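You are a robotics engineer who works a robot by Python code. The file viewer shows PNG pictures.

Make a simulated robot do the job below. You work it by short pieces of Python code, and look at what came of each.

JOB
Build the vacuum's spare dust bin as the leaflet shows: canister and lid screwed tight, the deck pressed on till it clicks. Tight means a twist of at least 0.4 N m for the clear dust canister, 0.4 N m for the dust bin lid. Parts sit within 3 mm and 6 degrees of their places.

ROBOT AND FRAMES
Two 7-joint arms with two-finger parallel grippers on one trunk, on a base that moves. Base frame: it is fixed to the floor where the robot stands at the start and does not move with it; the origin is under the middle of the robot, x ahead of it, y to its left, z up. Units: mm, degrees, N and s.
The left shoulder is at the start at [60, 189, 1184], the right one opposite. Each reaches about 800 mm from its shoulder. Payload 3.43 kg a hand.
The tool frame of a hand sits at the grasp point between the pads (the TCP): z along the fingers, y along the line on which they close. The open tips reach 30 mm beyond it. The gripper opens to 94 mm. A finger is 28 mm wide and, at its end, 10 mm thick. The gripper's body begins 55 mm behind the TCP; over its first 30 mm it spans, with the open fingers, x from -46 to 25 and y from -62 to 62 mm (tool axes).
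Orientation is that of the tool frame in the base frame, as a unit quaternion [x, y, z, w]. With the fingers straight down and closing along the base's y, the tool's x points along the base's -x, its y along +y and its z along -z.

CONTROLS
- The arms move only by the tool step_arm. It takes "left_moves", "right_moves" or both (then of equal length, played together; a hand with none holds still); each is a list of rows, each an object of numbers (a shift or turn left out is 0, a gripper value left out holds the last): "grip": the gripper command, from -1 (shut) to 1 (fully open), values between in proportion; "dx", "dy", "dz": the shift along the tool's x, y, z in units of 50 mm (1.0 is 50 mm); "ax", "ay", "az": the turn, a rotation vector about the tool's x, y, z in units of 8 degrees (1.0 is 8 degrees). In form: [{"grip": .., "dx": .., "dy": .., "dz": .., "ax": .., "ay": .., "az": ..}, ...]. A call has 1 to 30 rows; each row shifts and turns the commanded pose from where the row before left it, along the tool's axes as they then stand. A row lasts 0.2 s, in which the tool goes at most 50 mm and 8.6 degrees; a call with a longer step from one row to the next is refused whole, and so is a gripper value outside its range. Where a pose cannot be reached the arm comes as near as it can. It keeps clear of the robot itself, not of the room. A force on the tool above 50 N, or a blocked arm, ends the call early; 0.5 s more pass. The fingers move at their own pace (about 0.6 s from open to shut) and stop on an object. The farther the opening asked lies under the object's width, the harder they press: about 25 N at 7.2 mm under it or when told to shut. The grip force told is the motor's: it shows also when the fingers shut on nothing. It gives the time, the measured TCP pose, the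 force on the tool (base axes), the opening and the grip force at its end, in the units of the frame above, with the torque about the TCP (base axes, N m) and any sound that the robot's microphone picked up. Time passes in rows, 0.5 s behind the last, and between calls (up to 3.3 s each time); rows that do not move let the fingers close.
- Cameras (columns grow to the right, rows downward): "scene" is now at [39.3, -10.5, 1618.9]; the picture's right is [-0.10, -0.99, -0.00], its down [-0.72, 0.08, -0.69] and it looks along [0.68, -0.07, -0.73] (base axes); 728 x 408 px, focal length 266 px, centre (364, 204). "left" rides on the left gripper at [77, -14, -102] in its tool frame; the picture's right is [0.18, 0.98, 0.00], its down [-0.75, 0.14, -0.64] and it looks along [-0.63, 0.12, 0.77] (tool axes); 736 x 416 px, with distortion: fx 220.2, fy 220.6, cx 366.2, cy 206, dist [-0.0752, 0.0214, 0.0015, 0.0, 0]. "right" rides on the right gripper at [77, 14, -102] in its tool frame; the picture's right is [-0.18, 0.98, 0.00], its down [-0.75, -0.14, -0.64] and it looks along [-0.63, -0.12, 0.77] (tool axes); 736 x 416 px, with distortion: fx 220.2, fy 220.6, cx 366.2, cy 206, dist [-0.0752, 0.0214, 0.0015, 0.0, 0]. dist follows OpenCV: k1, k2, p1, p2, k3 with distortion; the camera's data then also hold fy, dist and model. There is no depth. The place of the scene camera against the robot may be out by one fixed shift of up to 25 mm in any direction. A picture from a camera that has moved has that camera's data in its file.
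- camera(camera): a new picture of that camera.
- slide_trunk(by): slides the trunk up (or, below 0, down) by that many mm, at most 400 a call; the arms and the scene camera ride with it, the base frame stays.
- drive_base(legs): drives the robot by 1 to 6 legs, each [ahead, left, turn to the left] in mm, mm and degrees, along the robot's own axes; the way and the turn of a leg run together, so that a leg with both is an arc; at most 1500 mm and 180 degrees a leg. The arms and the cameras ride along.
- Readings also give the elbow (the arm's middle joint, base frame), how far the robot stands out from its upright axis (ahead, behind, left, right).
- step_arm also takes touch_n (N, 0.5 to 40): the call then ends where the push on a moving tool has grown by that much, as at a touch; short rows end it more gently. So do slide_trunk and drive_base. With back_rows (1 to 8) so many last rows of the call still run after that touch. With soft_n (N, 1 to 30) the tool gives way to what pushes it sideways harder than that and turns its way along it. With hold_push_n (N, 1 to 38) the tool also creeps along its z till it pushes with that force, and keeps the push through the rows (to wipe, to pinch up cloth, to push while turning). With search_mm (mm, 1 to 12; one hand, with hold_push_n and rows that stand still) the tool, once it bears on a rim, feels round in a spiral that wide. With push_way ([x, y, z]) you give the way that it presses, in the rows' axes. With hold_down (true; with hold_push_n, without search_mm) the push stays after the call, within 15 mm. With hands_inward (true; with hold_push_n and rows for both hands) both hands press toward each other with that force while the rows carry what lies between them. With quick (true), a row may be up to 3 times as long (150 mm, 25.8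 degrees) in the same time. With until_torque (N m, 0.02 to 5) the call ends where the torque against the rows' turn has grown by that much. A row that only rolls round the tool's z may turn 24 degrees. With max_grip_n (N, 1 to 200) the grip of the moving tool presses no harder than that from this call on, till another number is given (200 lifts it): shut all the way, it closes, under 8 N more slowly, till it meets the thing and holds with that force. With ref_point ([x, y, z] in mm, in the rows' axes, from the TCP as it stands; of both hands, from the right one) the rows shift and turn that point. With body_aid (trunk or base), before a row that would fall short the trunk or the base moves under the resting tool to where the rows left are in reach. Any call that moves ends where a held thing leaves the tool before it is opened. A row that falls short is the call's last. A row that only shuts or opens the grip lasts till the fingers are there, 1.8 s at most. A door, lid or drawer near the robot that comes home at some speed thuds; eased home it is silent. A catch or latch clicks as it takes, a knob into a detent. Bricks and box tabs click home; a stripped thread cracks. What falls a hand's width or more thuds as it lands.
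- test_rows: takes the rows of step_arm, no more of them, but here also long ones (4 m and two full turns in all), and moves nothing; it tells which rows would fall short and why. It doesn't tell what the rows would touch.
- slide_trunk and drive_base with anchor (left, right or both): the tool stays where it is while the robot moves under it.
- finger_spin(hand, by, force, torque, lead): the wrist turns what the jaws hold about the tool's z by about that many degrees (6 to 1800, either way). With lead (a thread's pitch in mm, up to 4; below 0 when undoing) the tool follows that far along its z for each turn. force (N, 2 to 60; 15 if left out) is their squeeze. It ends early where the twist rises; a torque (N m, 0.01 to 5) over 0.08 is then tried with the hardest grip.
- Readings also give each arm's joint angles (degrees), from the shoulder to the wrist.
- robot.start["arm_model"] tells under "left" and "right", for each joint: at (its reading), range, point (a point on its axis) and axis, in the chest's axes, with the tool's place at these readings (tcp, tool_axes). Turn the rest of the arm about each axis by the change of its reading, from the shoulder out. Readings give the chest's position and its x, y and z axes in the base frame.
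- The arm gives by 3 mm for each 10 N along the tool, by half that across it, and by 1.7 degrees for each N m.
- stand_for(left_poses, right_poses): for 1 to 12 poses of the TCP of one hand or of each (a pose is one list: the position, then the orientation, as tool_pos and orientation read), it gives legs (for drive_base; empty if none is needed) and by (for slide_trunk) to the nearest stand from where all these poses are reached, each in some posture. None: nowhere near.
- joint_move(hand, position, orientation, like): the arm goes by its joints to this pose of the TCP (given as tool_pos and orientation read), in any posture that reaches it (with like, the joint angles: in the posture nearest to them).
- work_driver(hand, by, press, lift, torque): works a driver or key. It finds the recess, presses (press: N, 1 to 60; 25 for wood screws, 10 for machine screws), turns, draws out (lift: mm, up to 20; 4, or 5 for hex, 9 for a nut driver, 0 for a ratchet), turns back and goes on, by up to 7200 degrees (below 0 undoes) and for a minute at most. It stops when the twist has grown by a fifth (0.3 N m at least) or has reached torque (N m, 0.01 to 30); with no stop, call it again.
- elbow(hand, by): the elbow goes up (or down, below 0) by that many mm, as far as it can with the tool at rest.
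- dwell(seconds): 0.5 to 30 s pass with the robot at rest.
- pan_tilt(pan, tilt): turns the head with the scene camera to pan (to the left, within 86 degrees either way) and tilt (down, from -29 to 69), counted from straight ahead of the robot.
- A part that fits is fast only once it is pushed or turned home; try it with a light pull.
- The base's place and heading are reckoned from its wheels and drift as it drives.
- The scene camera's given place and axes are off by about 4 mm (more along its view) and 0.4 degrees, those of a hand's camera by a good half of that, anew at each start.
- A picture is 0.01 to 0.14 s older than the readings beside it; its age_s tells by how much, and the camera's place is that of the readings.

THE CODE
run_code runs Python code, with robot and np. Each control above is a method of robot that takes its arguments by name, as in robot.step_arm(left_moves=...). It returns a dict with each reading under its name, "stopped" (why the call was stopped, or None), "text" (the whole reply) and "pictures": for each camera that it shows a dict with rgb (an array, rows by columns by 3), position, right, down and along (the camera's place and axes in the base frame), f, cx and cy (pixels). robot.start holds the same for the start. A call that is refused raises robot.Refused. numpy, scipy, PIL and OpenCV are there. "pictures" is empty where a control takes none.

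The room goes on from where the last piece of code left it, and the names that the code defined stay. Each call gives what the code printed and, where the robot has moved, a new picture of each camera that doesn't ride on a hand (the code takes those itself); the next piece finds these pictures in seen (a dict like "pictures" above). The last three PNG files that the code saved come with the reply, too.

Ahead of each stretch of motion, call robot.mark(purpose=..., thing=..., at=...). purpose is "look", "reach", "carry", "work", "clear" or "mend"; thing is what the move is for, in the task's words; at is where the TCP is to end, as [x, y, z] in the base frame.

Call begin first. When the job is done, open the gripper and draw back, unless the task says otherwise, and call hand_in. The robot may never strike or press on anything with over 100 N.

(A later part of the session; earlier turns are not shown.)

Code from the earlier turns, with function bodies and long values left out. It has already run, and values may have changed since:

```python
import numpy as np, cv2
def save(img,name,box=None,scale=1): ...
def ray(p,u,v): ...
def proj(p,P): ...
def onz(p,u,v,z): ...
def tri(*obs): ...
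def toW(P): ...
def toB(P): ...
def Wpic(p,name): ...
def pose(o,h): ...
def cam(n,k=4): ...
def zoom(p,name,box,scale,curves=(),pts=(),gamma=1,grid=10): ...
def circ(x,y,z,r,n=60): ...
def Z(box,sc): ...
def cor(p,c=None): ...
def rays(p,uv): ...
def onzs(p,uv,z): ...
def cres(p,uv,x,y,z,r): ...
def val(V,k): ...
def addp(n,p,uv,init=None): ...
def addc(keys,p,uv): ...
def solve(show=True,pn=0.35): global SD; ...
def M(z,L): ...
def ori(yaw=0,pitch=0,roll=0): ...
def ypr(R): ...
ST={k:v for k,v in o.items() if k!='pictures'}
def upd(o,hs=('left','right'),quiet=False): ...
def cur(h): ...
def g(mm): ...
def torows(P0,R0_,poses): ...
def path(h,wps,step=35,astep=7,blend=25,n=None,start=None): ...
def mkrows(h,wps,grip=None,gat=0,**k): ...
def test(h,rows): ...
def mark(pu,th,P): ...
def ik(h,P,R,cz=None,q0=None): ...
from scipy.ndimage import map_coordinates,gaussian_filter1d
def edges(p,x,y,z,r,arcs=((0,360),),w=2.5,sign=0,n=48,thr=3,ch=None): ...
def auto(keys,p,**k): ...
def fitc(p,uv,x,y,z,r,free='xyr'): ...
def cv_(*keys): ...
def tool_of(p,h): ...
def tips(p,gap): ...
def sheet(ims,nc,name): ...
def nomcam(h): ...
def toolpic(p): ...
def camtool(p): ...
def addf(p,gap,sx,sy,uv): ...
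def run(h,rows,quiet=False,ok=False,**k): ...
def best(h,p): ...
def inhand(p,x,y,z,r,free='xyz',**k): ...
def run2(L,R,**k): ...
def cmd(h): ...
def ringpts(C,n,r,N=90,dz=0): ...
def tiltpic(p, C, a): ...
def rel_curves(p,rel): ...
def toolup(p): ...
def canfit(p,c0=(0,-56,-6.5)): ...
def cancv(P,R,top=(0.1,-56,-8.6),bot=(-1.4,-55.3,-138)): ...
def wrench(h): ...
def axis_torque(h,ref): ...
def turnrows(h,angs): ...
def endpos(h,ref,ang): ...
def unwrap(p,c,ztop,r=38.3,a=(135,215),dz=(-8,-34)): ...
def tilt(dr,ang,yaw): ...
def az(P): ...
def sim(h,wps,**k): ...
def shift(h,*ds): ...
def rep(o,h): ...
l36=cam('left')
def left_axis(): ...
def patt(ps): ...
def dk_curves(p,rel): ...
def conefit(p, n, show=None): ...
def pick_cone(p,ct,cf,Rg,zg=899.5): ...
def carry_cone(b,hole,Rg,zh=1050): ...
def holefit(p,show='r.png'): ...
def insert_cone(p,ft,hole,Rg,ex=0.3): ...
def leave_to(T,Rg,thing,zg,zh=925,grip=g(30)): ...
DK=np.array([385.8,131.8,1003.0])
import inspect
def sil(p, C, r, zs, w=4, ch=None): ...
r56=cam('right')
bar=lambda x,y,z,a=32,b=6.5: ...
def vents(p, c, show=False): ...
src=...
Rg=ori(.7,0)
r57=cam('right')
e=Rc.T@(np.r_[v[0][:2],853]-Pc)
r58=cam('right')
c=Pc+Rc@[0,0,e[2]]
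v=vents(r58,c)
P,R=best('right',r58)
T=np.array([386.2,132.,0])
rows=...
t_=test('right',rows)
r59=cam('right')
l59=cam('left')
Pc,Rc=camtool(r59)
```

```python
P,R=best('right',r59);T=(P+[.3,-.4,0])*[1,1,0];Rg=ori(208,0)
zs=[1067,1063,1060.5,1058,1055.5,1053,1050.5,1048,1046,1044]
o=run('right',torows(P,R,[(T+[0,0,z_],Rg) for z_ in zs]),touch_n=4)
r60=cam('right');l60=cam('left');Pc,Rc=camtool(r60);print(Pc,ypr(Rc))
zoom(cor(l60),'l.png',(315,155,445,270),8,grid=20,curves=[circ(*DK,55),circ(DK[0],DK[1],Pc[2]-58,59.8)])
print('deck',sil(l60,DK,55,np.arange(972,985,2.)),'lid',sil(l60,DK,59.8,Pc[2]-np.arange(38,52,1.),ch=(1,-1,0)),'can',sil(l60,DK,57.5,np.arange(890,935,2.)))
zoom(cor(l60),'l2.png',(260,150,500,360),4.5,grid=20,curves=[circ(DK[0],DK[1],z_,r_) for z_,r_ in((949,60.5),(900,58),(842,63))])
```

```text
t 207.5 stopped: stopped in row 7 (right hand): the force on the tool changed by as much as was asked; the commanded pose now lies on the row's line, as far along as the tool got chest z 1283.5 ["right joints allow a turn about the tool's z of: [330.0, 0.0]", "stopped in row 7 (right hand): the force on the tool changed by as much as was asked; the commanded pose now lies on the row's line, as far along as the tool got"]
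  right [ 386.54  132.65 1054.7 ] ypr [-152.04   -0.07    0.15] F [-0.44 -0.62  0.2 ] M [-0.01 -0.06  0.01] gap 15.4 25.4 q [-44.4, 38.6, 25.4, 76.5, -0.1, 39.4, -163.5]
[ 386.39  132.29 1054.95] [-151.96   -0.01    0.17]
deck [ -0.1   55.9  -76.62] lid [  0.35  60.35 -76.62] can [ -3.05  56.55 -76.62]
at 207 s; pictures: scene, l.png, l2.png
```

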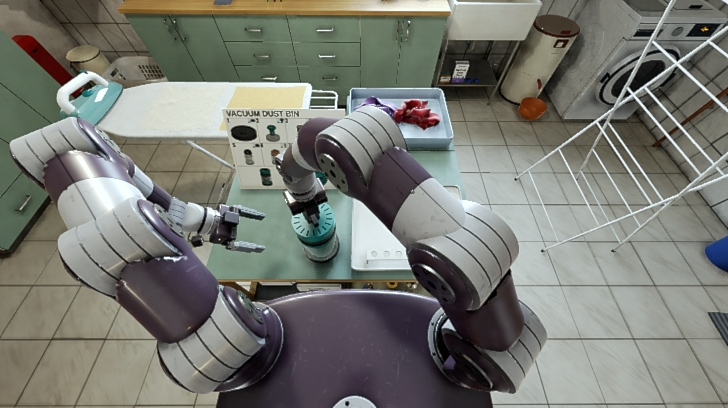

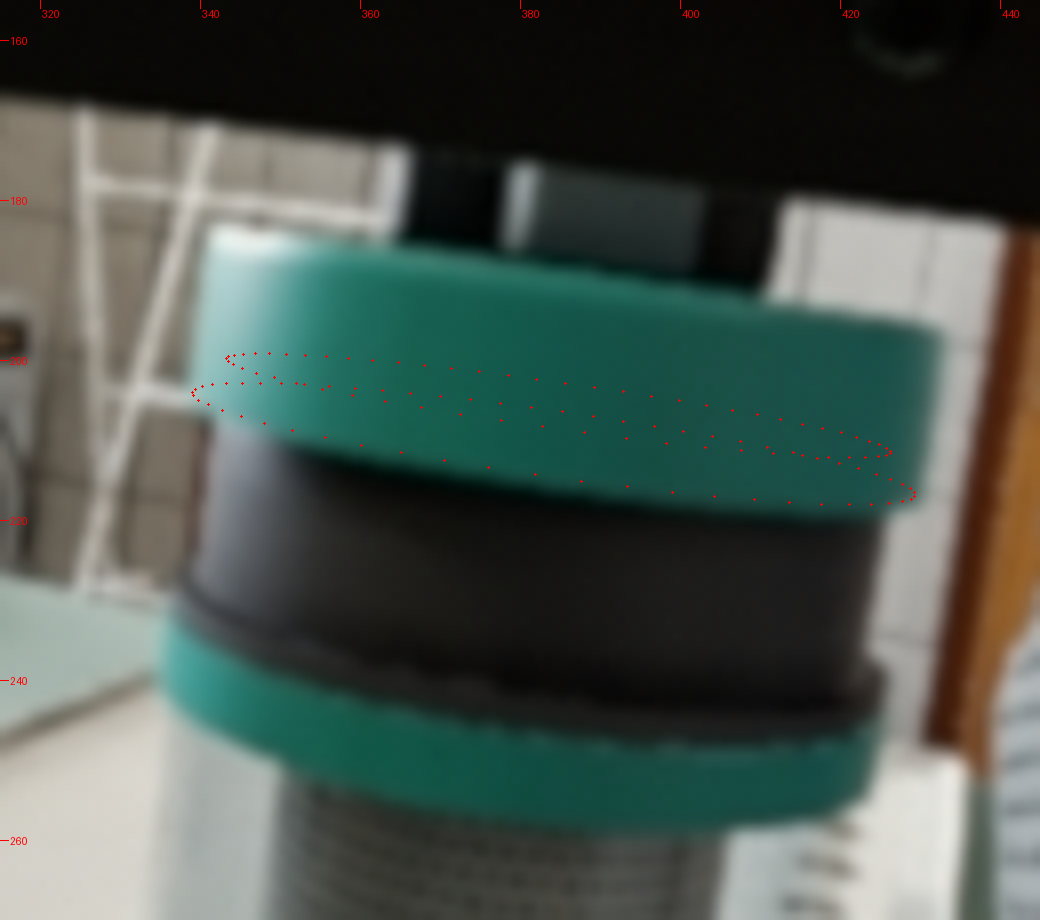

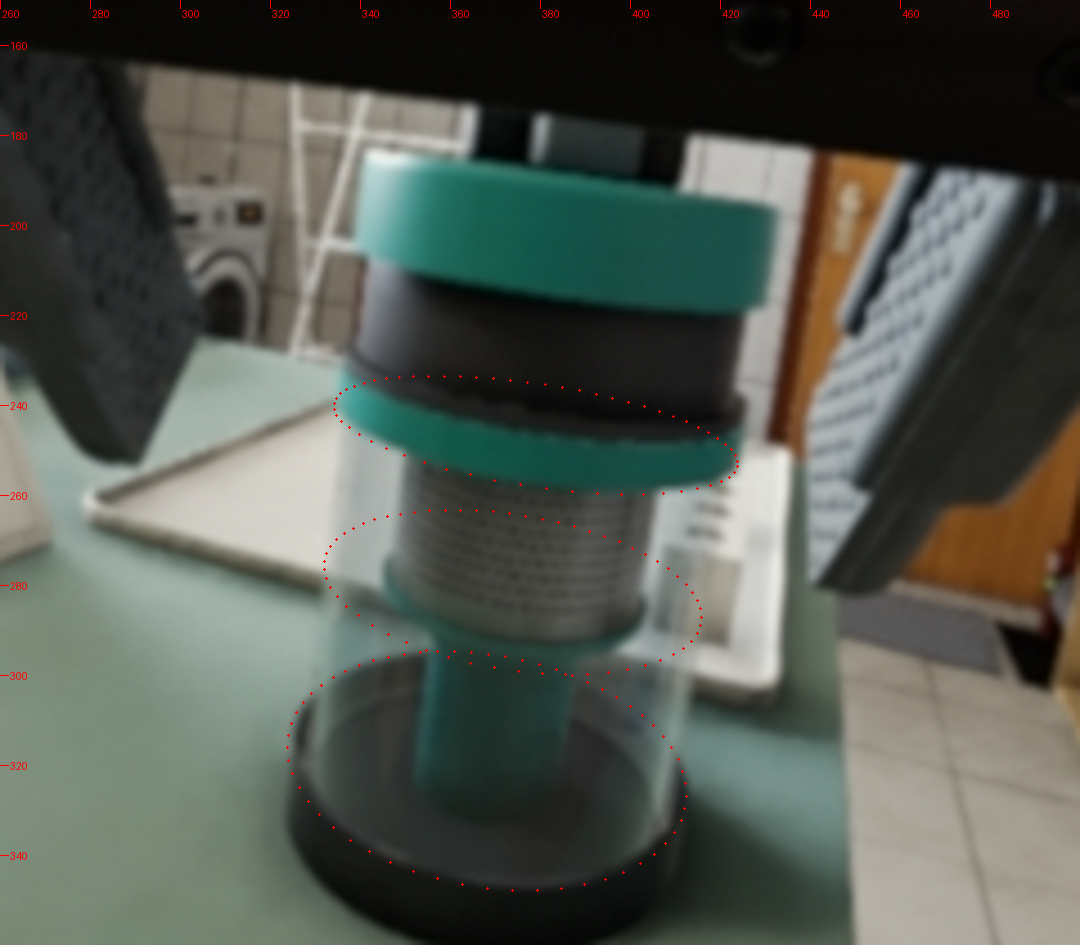

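```python
mark('work','dust bin lid',np.array([386.4,132.4,1051]))
print('before',wrench('right'))
rows=[{}]+[{'az':a_/8} for a_ in [8,14]+[18]*15+[14,12,10]]
print(sum(r_.get('az',0) for r_ in rows)*8);t_=test('right',rows);assert t_.startswith('every')
o=run('right',rows,hold_push_n=10,until_torque=.3)
print(o['text'][-700:])
r61=cam('right');l61=cam('left');Pc,Rc=camtool(r61);print(Pc,ypr(Rc))
c=Pc+Rc@[0,0,31];v=vents(r61,c);print(v,'lid in tool',Rc.T@(np.r_[v[0][:2],c[2]]-Pc))
sheet([zoom(cor(x),None,(325,170,445,270),7,grid=20,curves=[circ(DK[0],DK[1],995,59.8)]) for x in (l60,l61)],2,'l.png')
```

```text
before (array([-0.44, -0.62,  0.2 ]), array([-0.01, -0.06,  0.01]))
328.0
TEST every row is in reach
t 212.1 stopped: None chest z 1283.7 ["right joints allow a turn about the tool's z of: [0.0, -330.0]"]
  right [ 388.75  132.48 1049.9 ] ypr [-119.6    -0.02    0.16] F [ 1.41 -0.1   8.1 ] M [-0.11  0.11  0.08] gap 15.4 25.5 q [-44.3, 38.9, 26.0, 75.8, -0.1, 39.1, 164.0]
.3, 11.7]
left_elbow: [474.4, 234.9, 1409.2]
right_tool_pos: [646.0, 17.1, 1049.9]
right_orientation: [0.807, 0.591, 0.001, 0.001]
right_contact_force: [1.4, 0.2, 8.1]
right_moment: [-0.13, 0.08, 0.08]
right_finger_gap: 15.4
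right_grasp_force: 25.5
right_joint angles: [-44.3, 38.9, 26.0, 75.8, -0.1, 39.1, 164.0]
right_elbow: [536.7, -148.0, 1444.6]
right joints allow a turn about the tool's z of: [0.0, -330.0]
trunk travel left (down, up): [-856.0, 134.0]
robot x, y, heading: [292.5, -193.4, 11.8]
stands out: [464.0, 242.0, 494.0, 280.0]
chest position: [293.9, -190.3, 1283.7]
chest axes: [[0.978, 0.2084, -0.0012], [-0.2084, 0.978, -0.0016], [0.0008, 0.0018, 1.0]]
head pan, tilt: [0.1, 58.1]
[ 387.22  132.07 1050.64] [-119.6    -0.09    0.14]
(array([387.81, 131.31,  46.47,   0.72]), 12, 0.14) lid in tool [-0.42  0.82 31.  ]
at 212 s; pictures: scene, l.png
```

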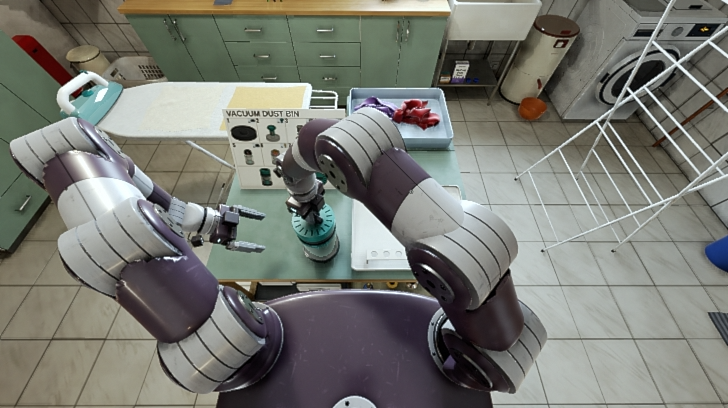

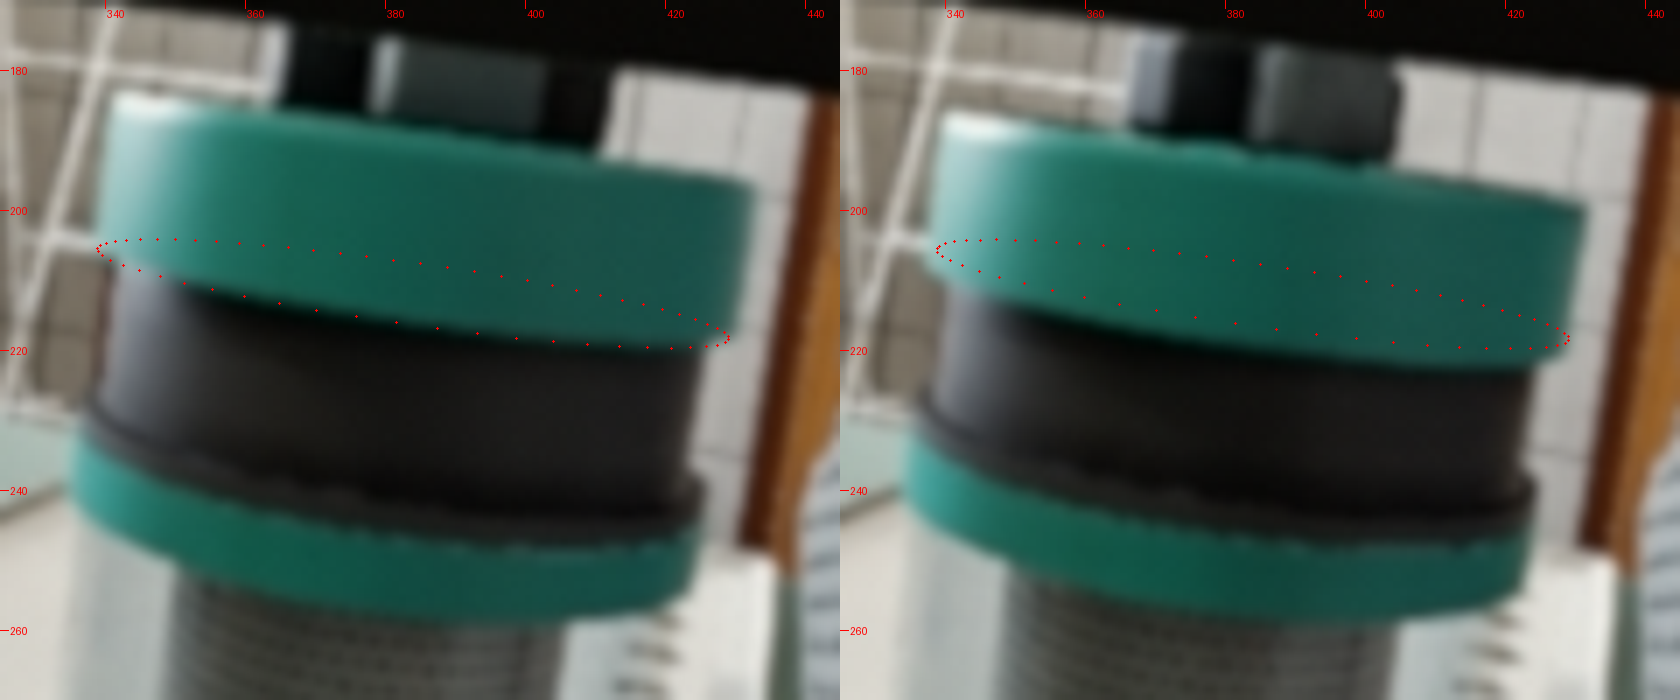

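```python
C1=np.array([386.9,132.2,0]);f2=np.array([np.cos(np.radians(-80)),np.sin(np.radians(-80)),0]);Rs=ori(-80,45)
print('deck now',sil(l61,DK,55,np.arange(971,982,2.)))
Lr=mkrows('left',[(C1-100*f2+[0,0,918],Rs),(C1-74*f2+[0,0,912],Rs)],n=9,blend=14)
Rr=[{'az':-a_/8} for a_ in (13,22,22,22,22,22,22,22,13)]
tl=test('left',Lr);assert tl.startswith('every')
mark('reach','dust bin lid',np.array([387,132,1051]))
run('right',[{'dz':-3.6/50},{'grip':g(84)}])
mark('reach','clear dust canister',C1-64*f2+[0,0,912])
run2(Lr,Rr)
r62=cam('right');l62=cam('left');Pc,Rc=camtool(r62);print(Pc,ypr(Rc))
for dz_ in (31,32,33):
    c=Pc+Rc@[0,0,dz_];v=vents(r62,c);print(v,'lid in tool',Rc.T@(np.r_[v[0][:2],c[2]]-Pc))
zoom(cor(r62),'r.png',(260,170,480,380),4.5,grid=20)
zoom(cor(l62),'l.png',(200,140,540,400),3.5,grid=20,curves=[circ(C1[0],C1[1],z_,r_) for z_,r_ in((900,58),(842,63))])
```

```text
deck now [  0.9   56.   -76.61]
TEST every row is in reach
t 212.9 stopped: None chest z 1283.6 ["right joints allow a turn about the tool's z of: [0.0, -330.0]"]
  right [ 387.33  132.07 1049.8 ] ypr [-120.01   -0.      0.  ] F [ 0.37  1.25 -0.5 ] M [-0.01  0.01  0.02] gap 83.9 0.1 q [-44.4, 38.9, 26.0, 76.0, -0.1, 39.1, 164.6]
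t 215.2 stopped: None chest z 1284.1 ["left joints allow a turn about the tool's z of: [200.0, -170.0]", "right joints allow a turn about the tool's z of: [180.0, -150.0]"]
  left [374.74 206.84 913.3 ] ypr [-79.85  45.1    0.15] F [-0.23  0.36  0.4 ] M [0.02 0.02 0.01] gap 94.0 0.0 q [28.8, 61.7, 26.4, 93.3, -107.1, -44.5, -2.2]
  right [ 387.31  131.97 1050.2 ] ypr [60.4  -0.07 -0.09] F [-0.5  -0.41  0.6 ] M [-0.01  0.01  0.05] gap 83.9 0.1 q [-44.5, 38.7, 26.1, 76.0, -0.2, 39.0, -15.7]
[ 386.58  132.96 1050.9 ] [60.31 -0.1  -0.13]
(array([386.64, 133.12,  46.52,   1.03]), 14, 2.02) lid in tool [-0.22  0.09 31.  ]
(array([387.02, 133.56,  46.87,   1.03]), 14, 2.1) lid in tool [-0.79 -0.01 32.  ]
(array([387.41, 134.01,  47.21,   1.03]), 14, 2.18) lid in tool [-1.38 -0.13 33.  ]
at 215 s; pictures: scene, r.png, l.png
```

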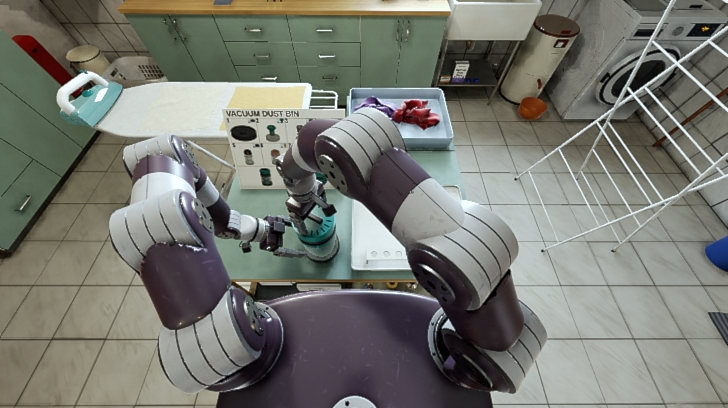

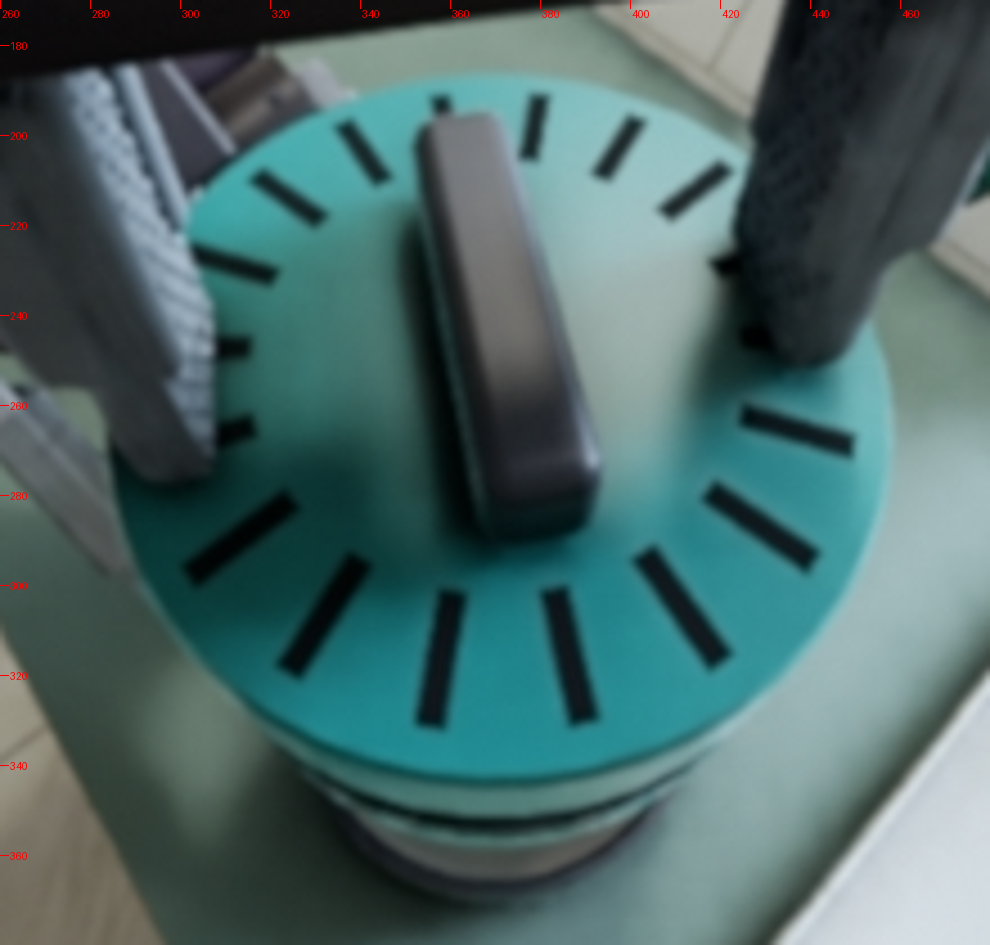

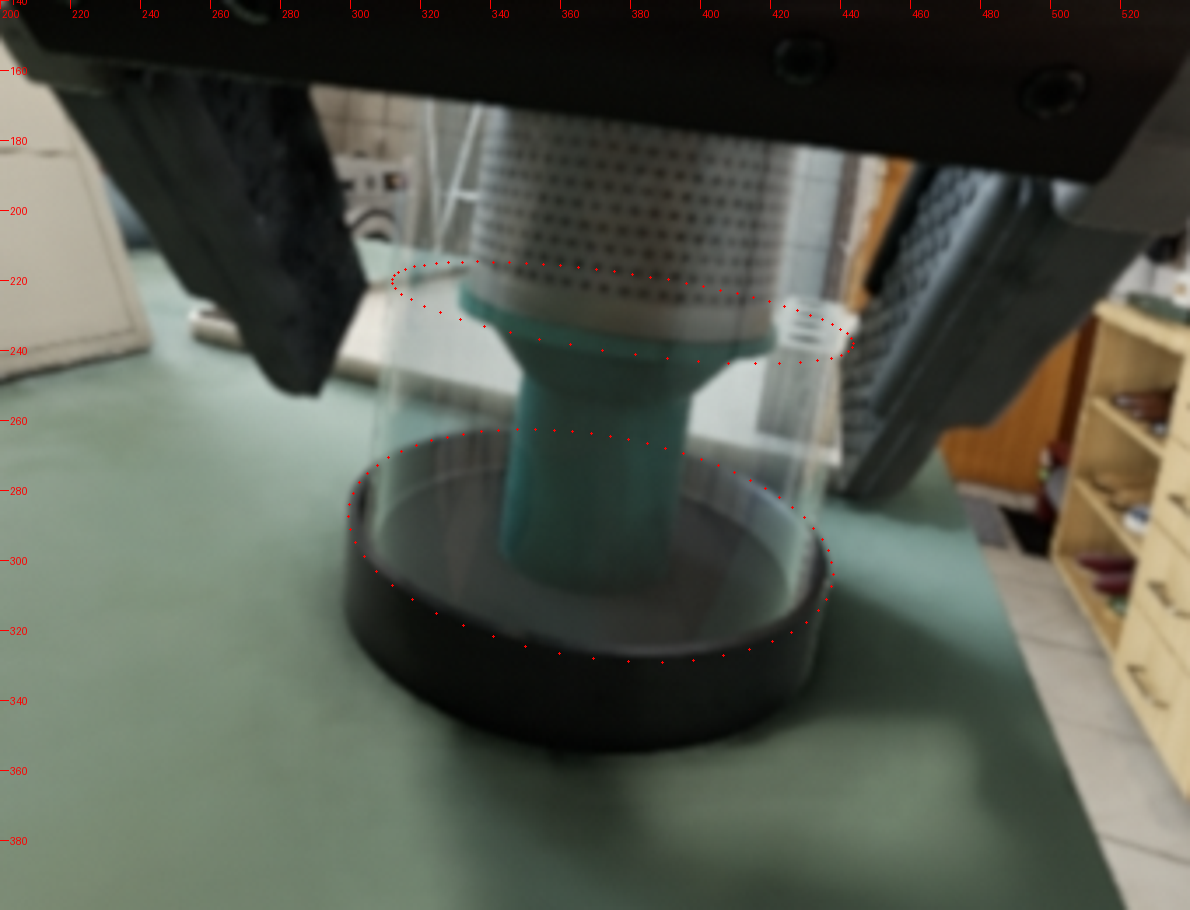

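```python
mark('reach','dust bin lid',np.array([387,132,1050]))
run('right',[{'grip':-1}])
mark('reach','clear dust canister',C1-64*f2+[0,0,912])
Pc,Rc=camtool(l62);sb=sil(l62,C1,63,np.arange(828,840,1.));print('base',sb,'lateral in tool',(Rc.T@(C1+[0,0,900]-Pc))[1])
lat=np.clip((Rc.T@(C1+[0,0,900]-Pc))[1]+sb[0],-1.5,1.5);n2=np.array([-f2[1],f2[0],0])
o=run('left',shift('left',4*f2+lat*n2,3*f2,2*f2,1.5*f2,1.5*f2,1.5*f2,1.5*f2,1.5*f2,1.5*f2),touch_n=4)
print(wrench('right'),(cur('left')[0]-C1)@f2)
```

```text
t 216.0 stopped: None chest z 1284.1 ["right joints allow a turn about the tool's z of: [180.0, -150.0]"]
  right [ 387.77  132.18 1049.7 ] ypr [60.24 -0.14 -0.19] F [ 1.48 -1.23 -0.1 ] M [ 0.02 -0.01  0.01] gap 15.2 25.1 q [-44.5, 38.9, 26.1, 75.8, -0.3, 39.2, -15.4]
base [  0.15  62.55 -75.74] lateral in tool -1.164430974673363
t 217.9 stopped: stopped in row 7 (left hand): the force on the tool changed by as much as was asked; the commanded pose now lies on the row's line, as far along as the tool got chest z 1284.1 ["left joints allow a turn about the tool's z of: [190.0, -180.0]", "stopped in row 7 (left hand): the force on the tool changed by as much as was asked; the commanded pose now lies on the row's line, as far along as the tool got"]
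  left [375.8  194.55 913.9 ] ypr [-79.9   45.04   0.27] F [1.84 0.94 0.2 ] M [ 0.03 -0.02 -0.06] gap 94.0 0.0 q [27.0, 60.9, 27.2, 93.9, -104.6, -44.4, -3.2]
(array([ 0.76, -0.77,  0.1 ]), array([ 0.06,  0.01, -0.05])) -63.32667133312488
at 218 s; pictures: scene
```

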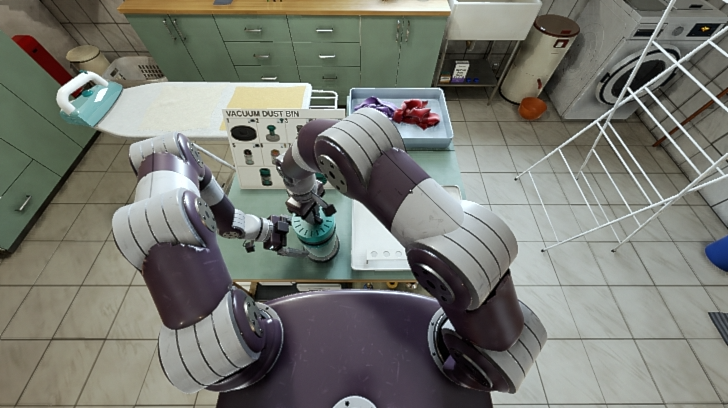

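```python
o=run('left',[{'grip':g(87.5)}],max_grip_n=200)
print(wrench('right'))
l63=cam('left');zoom(cor(l63),'l.png',(200,140,540,400),3.5,grid=20,curves=[circ(C1[0],C1[1],z_,r_) for z_,r_ in((900,58),(842,63))])
```

```text
t 218.4 stopped: None chest z 1284.1 ["left joints allow a turn about the tool's z of: [190.0, -180.0]"]
  left [377.56 197.03 914.1 ] ypr [-79.83  44.86   0.11] F [-0.41  6.22  0.  ] M [ 0.04  0.01 -0.04] gap 88.5 11.3 q [27.2, 61.0, 27.1, 93.9, -105.0, -44.3, -2.9]
(array([ 0.9 , -4.89,  1.3 ]), array([-0.09, -0.04,  0.05]))
at 218 s; pictures: scene, l.png
```

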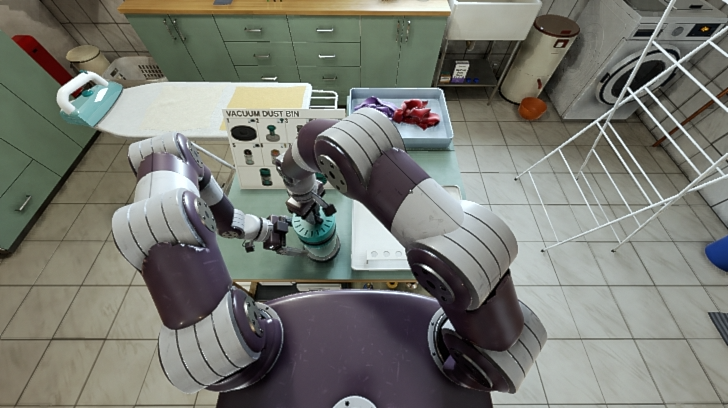

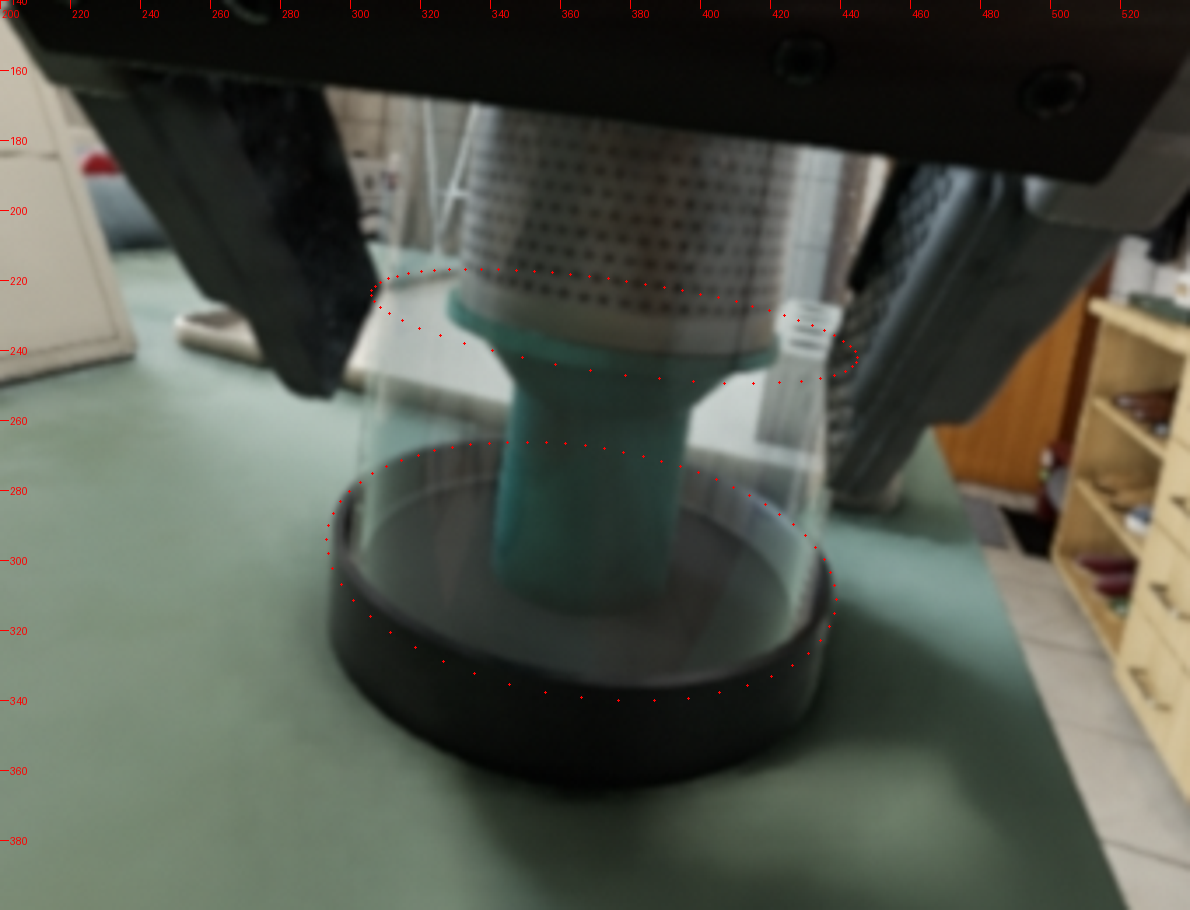

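```python
mark('work','dust bin lid',np.array([387,132,1050]))
r63=cam('right')
rows=[{},{}]+[{'az':a_/8} for a_ in [5]*4+[3]*24]
o=run('right',rows,hold_push_n=20,until_torque=.52)
print('left',wrench('left'),ST['left_finger_gap'],ST['left_grasp_force']);print([l for l in o['text'].split('\n') if 'heard' in l or 'torque' in l])
r64=cam('right');l64=cam('left');Pc,Rc=camtool(r64);print(Pc,ypr(Rc))
c=Pc+Rc@[0,0,31];v=vents(r64,c);print(v,'lid in tool',Rc.T@(np.r_[v[0][:2],c[2]]-Pc))
sheet([zoom(cor(x),None,(280,160,460,370),4.5,grid=20) for x in (l63,l64)],2,'l.png')
```

```text
t 224.8 stopped: None chest z 1283.7 ["right joints allow a turn about the tool's z of: [90.0, -240.0]", 'heard: pop']
  right [ 388.21  130.45 1048.8 ] ypr [-31.61   0.08  -0.45] F [ 0.49 -7.77 19.4 ] M [-0.01  0.03  0.08] gap 15.2 25.2 q [-44.3, 39.5, 26.0, 75.2, -0.2, 39.6, 76.2]
left (array([-0.34,  7.54, -0.2 ]), array([0.11, 0.06, 0.02])) 88.6 2.9
['heard: pop']
[ 387.91  132.45 1047.92] [-31.74   0.02  -0.37]
(array([388.27, 132.75,  46.86,   8.49]), 12, 0.06) lid in tool [-0.13  0.65 31.  ]
at 225 s; pictures: scene, l.png
```

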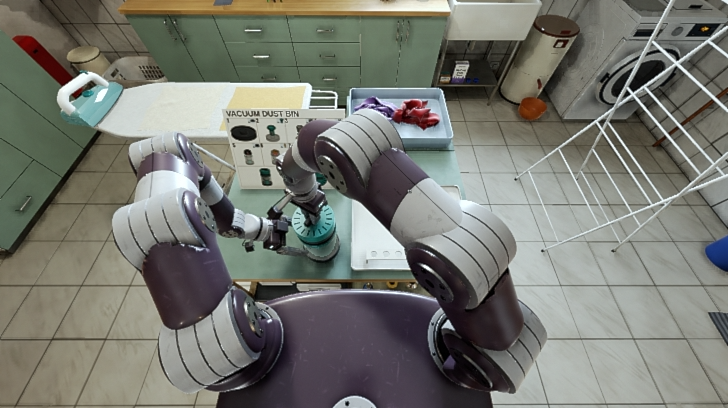

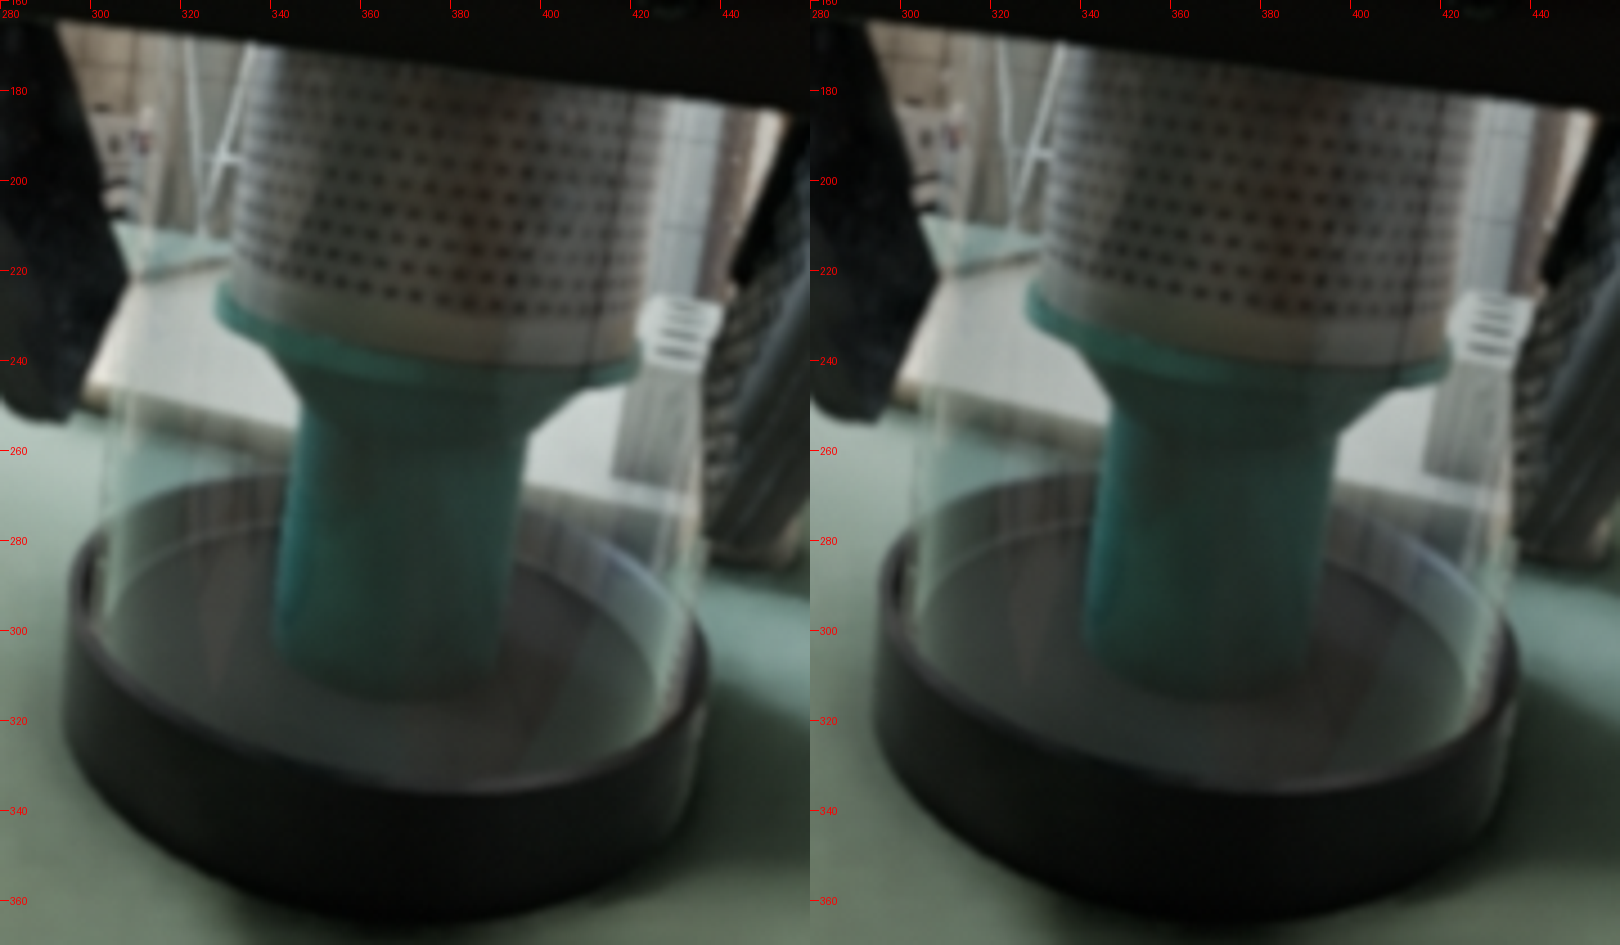

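```python
print(o['text'])
s=cam('scene');zoom(cor(s),'s.png',(270,185,360,275),11,grid=20,gamma=.7)
sheet([zoom(cor(x),None,(290,290,450,385),6,grid=20,gamma=.6) for x in (r61,r62,r63,r64)],2,'r.png')
for n in ('r58','r59','r60','r61','r62','r63','r64'):
    x=globals()[n];Pc,Rc=camtool(x);c=Pc+Rc@[0,0,31];v=vents(x,c);dz_=(46.51/v[0][2]-1)*133
    print(n,Pc,v,'lid top',round(c[2]-dz_,2))
```

```text
time: 224.8
left_tool_pos: [621.6, 77.8, 914.2]
left_orientation: [0.517, 0.768, -0.211, 0.314]
left_contact_force: [-1.9, 7.3, -0.2]
left_moment: [0.1, 0.08, 0.02]
left_finger_gap: 88.6
left_grasp_force: 2.9
left_joint angles: [27.1, 61.0, 26.9, 93.8, -105.0, -44.0, -2.6]
left_elbow: [545.3, 192.8, 1331.9]
right_tool_pos: [645.9, 15.0, 1048.8]
right_orientation: [0.17, 0.985, -0.004, 0.0]
right_contact_force: [2.1, -7.5, 19.4]
right_moment: [-0.02, 0.03, 0.08]
right_finger_gap: 15.2
right_grasp_force: 25.2
right_joint angles: [-44.3, 39.5, 26.0, 75.2, -0.2, 39.6, 76.2]
right_elbow: [534.1, -152.4, 1441.4]
right joints allow a turn about the tool's z of: [90.0, -240.0]
trunk travel left (down, up): [-856.0, 134.0]
robot x, y, heading: [292.5, -193.4, 11.8]
stands out: [443.0, 242.0, 397.0, 281.0]
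chest position: [293.8, -191.3, 1283.7]
chest axes: [[0.978, 0.2084, -0.0006], [-0.2084, 0.978, -0.0007], [0.0004, 0.0008, 1.0]]
head pan, tilt: [0.1, 58.1]
heard: pop
r58 [ 382.83 -284.29  902.27] (array([ 383.22, -283.47,   46.5 ,    0.73]), 12, 0.06) lid top 871.24
r59 [ 385.92  133.42 1070.58] (array([385.91, 132.54,  46.46,   8.29]), 12, 0.09) lid top 1039.42
r60 [ 386.39  132.29 1054.95] (array([386.44, 131.35,  46.46,   8.13]), 12, 0.08) lid top 1023.8
r61 [ 387.22  132.07 1050.64] (array([387.81, 131.31,  46.47,   0.72]), 12, 0.14) lid top 1019.52
r62 [ 386.58  132.96 1050.9 ] (array([386.64, 133.12,  46.52,   1.03]), 14, 2.02) lid top 1019.92
r63 [ 386.61  132.9  1049.92] (array([386.08, 132.94,  46.75,   0.59]), 12, 0.13) lid top 1019.6
r64 [ 387.91  132.45 1047.92] (array([388.27, 132.75,  46.86,   8.49]), 12, 0.06) lid top 1017.91
at 225 s; pictures: s.png, r.png
```

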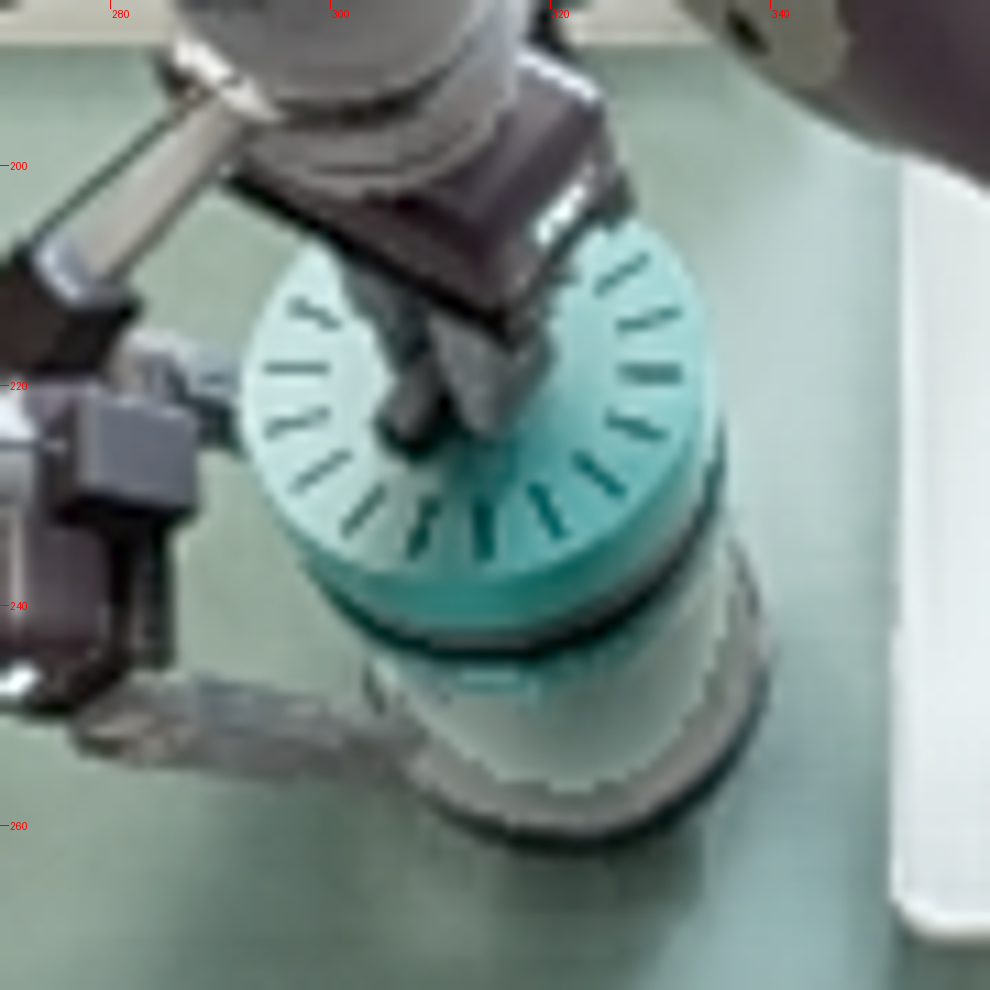

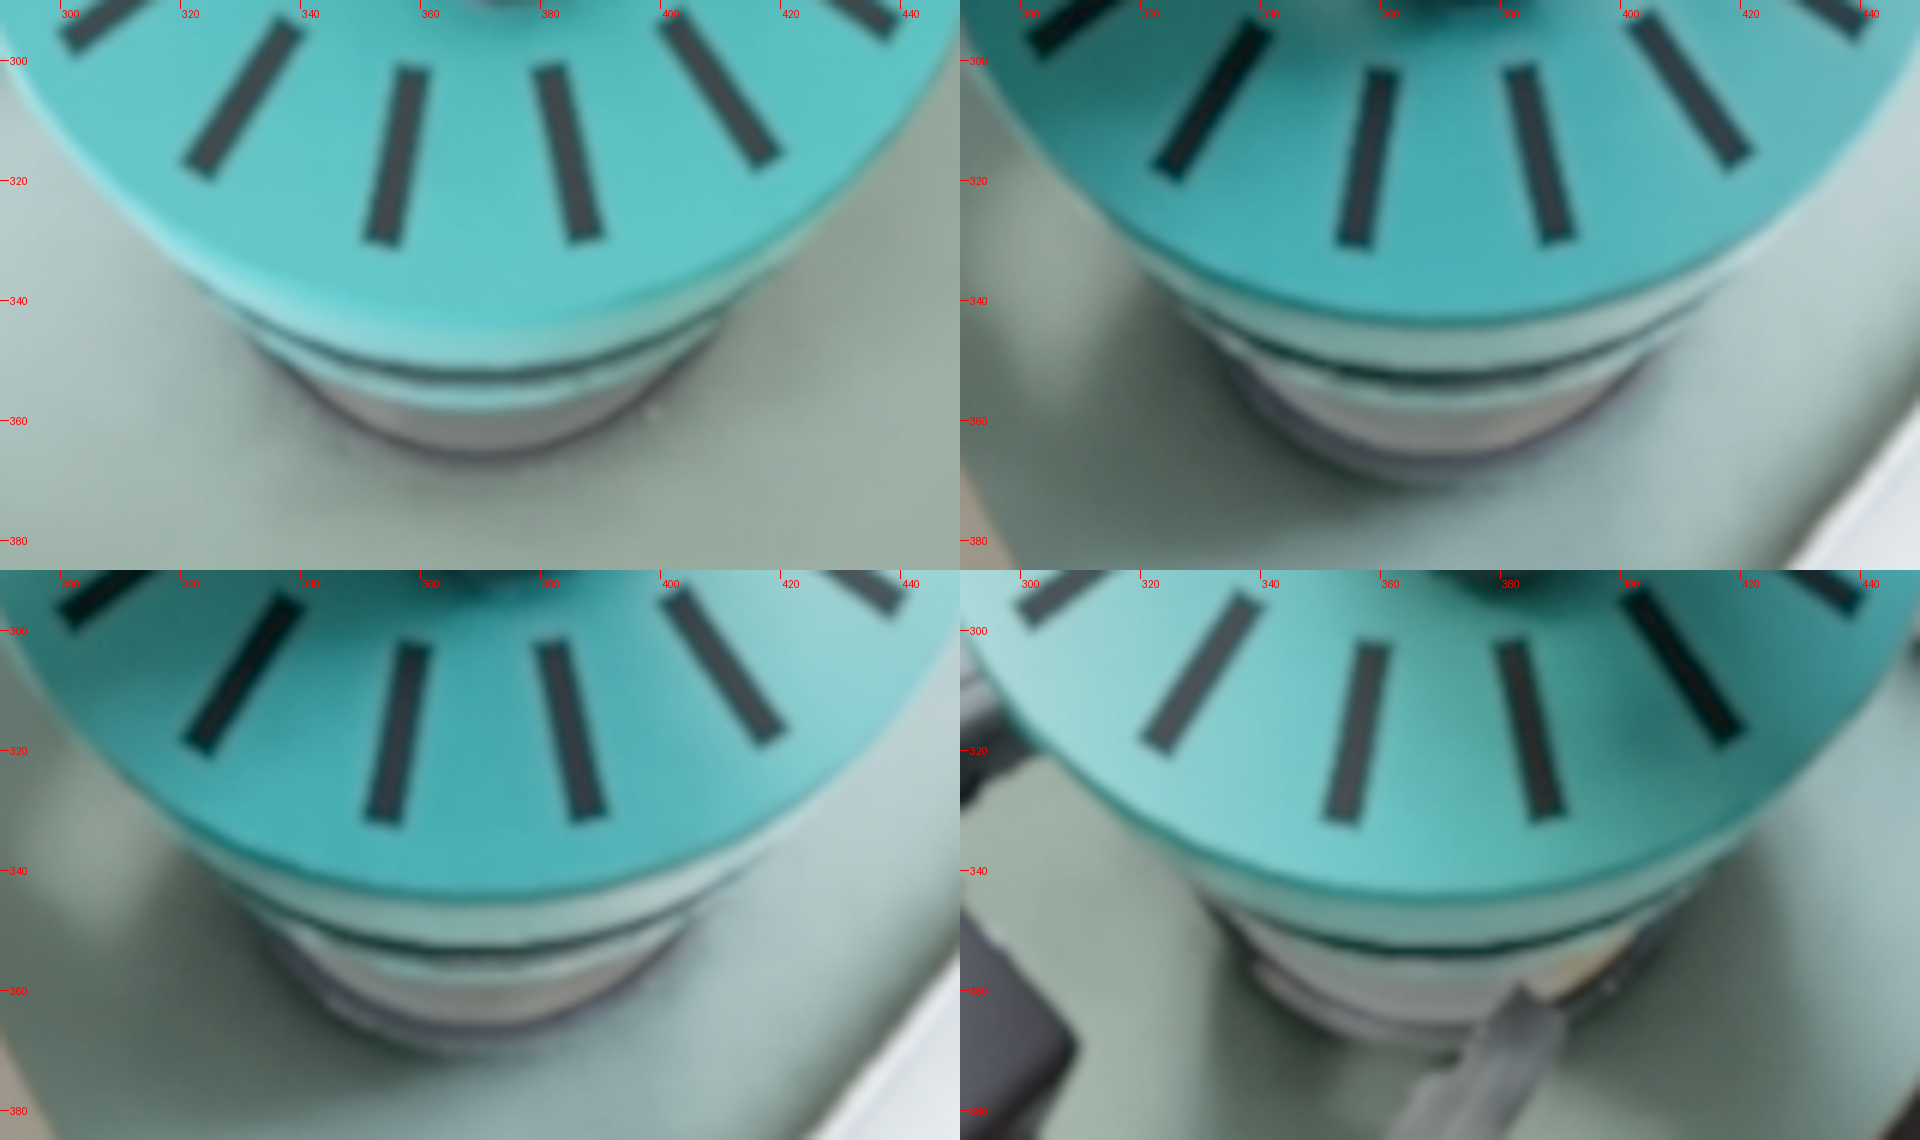

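```python
TL=C1-105*f2+[0,0,998]
mark('mend','deck',TL)
P,R=cur('left')
rows=mkrows('left',[(P-18*f2+[0,0,6],Rs),(TL,Rs)],step=20,blend=8,grip=1.,gat=0)
assert test('left',rows).startswith('every')
o=run('left',rows);print('right',wrench('right'))
l65=cam('left')
def levels(p,C=None,show=False):
    # heights of the lid's lower edge and of the teal ring's edges on the side facing the camera
    q=cor(p);img=p['rgb'].astype(float)@[-1,1,0];cp=np.array(q['position']);C=np.array(C1 if C is None else C,float)
    sd=sil(p,C,60.5,np.arange(951,958,1.),ch=(1,-1,0));d=C[:2]-cp[:2];D=np.linalg.norm(d);u=d/D;n=np.array([-u[1],u[0]])
    Cc=cp[:2]+u*D*60.5/sd[1]+n*sd[0];a0=np.arctan2(-u[1],-u[0]);out=[]
    for da in (-45,0,45):
        row=[]
        for r_,z0,sg in((60,989,1),(60.5,960,-1),(60.5,949.5,1)):
            zs=np.arange(z0-5,z0+5,.05);pr=0
            for a_ in a0+np.radians(da+np.arange(-12,13,2.)):
                uv=proj(q,np.c_[np.full(len(zs),Cc[0]+r_*np.cos(a_)),np.full(len(zs),Cc[1]+r_*np.sin(a_)),zs]);pr=pr+map_coordinates(img,[uv[:,1]-.5,uv[:,0]-.5],order=3)
            row.append(zs[(sg*gaussian_filter1d(pr,12,order=1)).argmax()])
        out.append(row+[row[0]-row[2]])
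    print('centre',Cc,sd);print(np.round(out,2))
levels(l61);levels(l65)
zoom(cor(l65),'l.png',(305,165,465,275),8,grid=20,gamma=.7)
```

```text
TEST every row is in reach
t 226.3 stopped: None chest z 1284.3 ["left joints allow a turn about the tool's z of: [190.0, -170.0]"]
  left [366.23 232.17 997.3 ] ypr [-79.53  45.35  -0.12] F [-0.29  0.06  0.4 ] M [ 0.01 -0.02 -0.02] gap 94.0 0.0 q [33.7, 48.1, 22.8, 104.3, -117.7, -47.4, 6.0]
right (array([ 0.87, -6.01, 18.6 ]), array([-0.02,  0.04,  0.01]))
centre [387.85 127.87] [ -0.1   59.6  -76.38]
[[991.5  961.05 949.2   42.3 ]
 [991.   961.15 948.25  42.75]
 [991.1  960.9  949.4   41.7 ]]
centre [387.67 130.26] [  0.25  59.95 -75.15]
[[988.85 959.75 948.3   40.55]
 [988.65 959.65 947.65  41.  ]
 [988.75 959.7  948.4   40.35]]
at 226 s; pictures: scene, l.png
```

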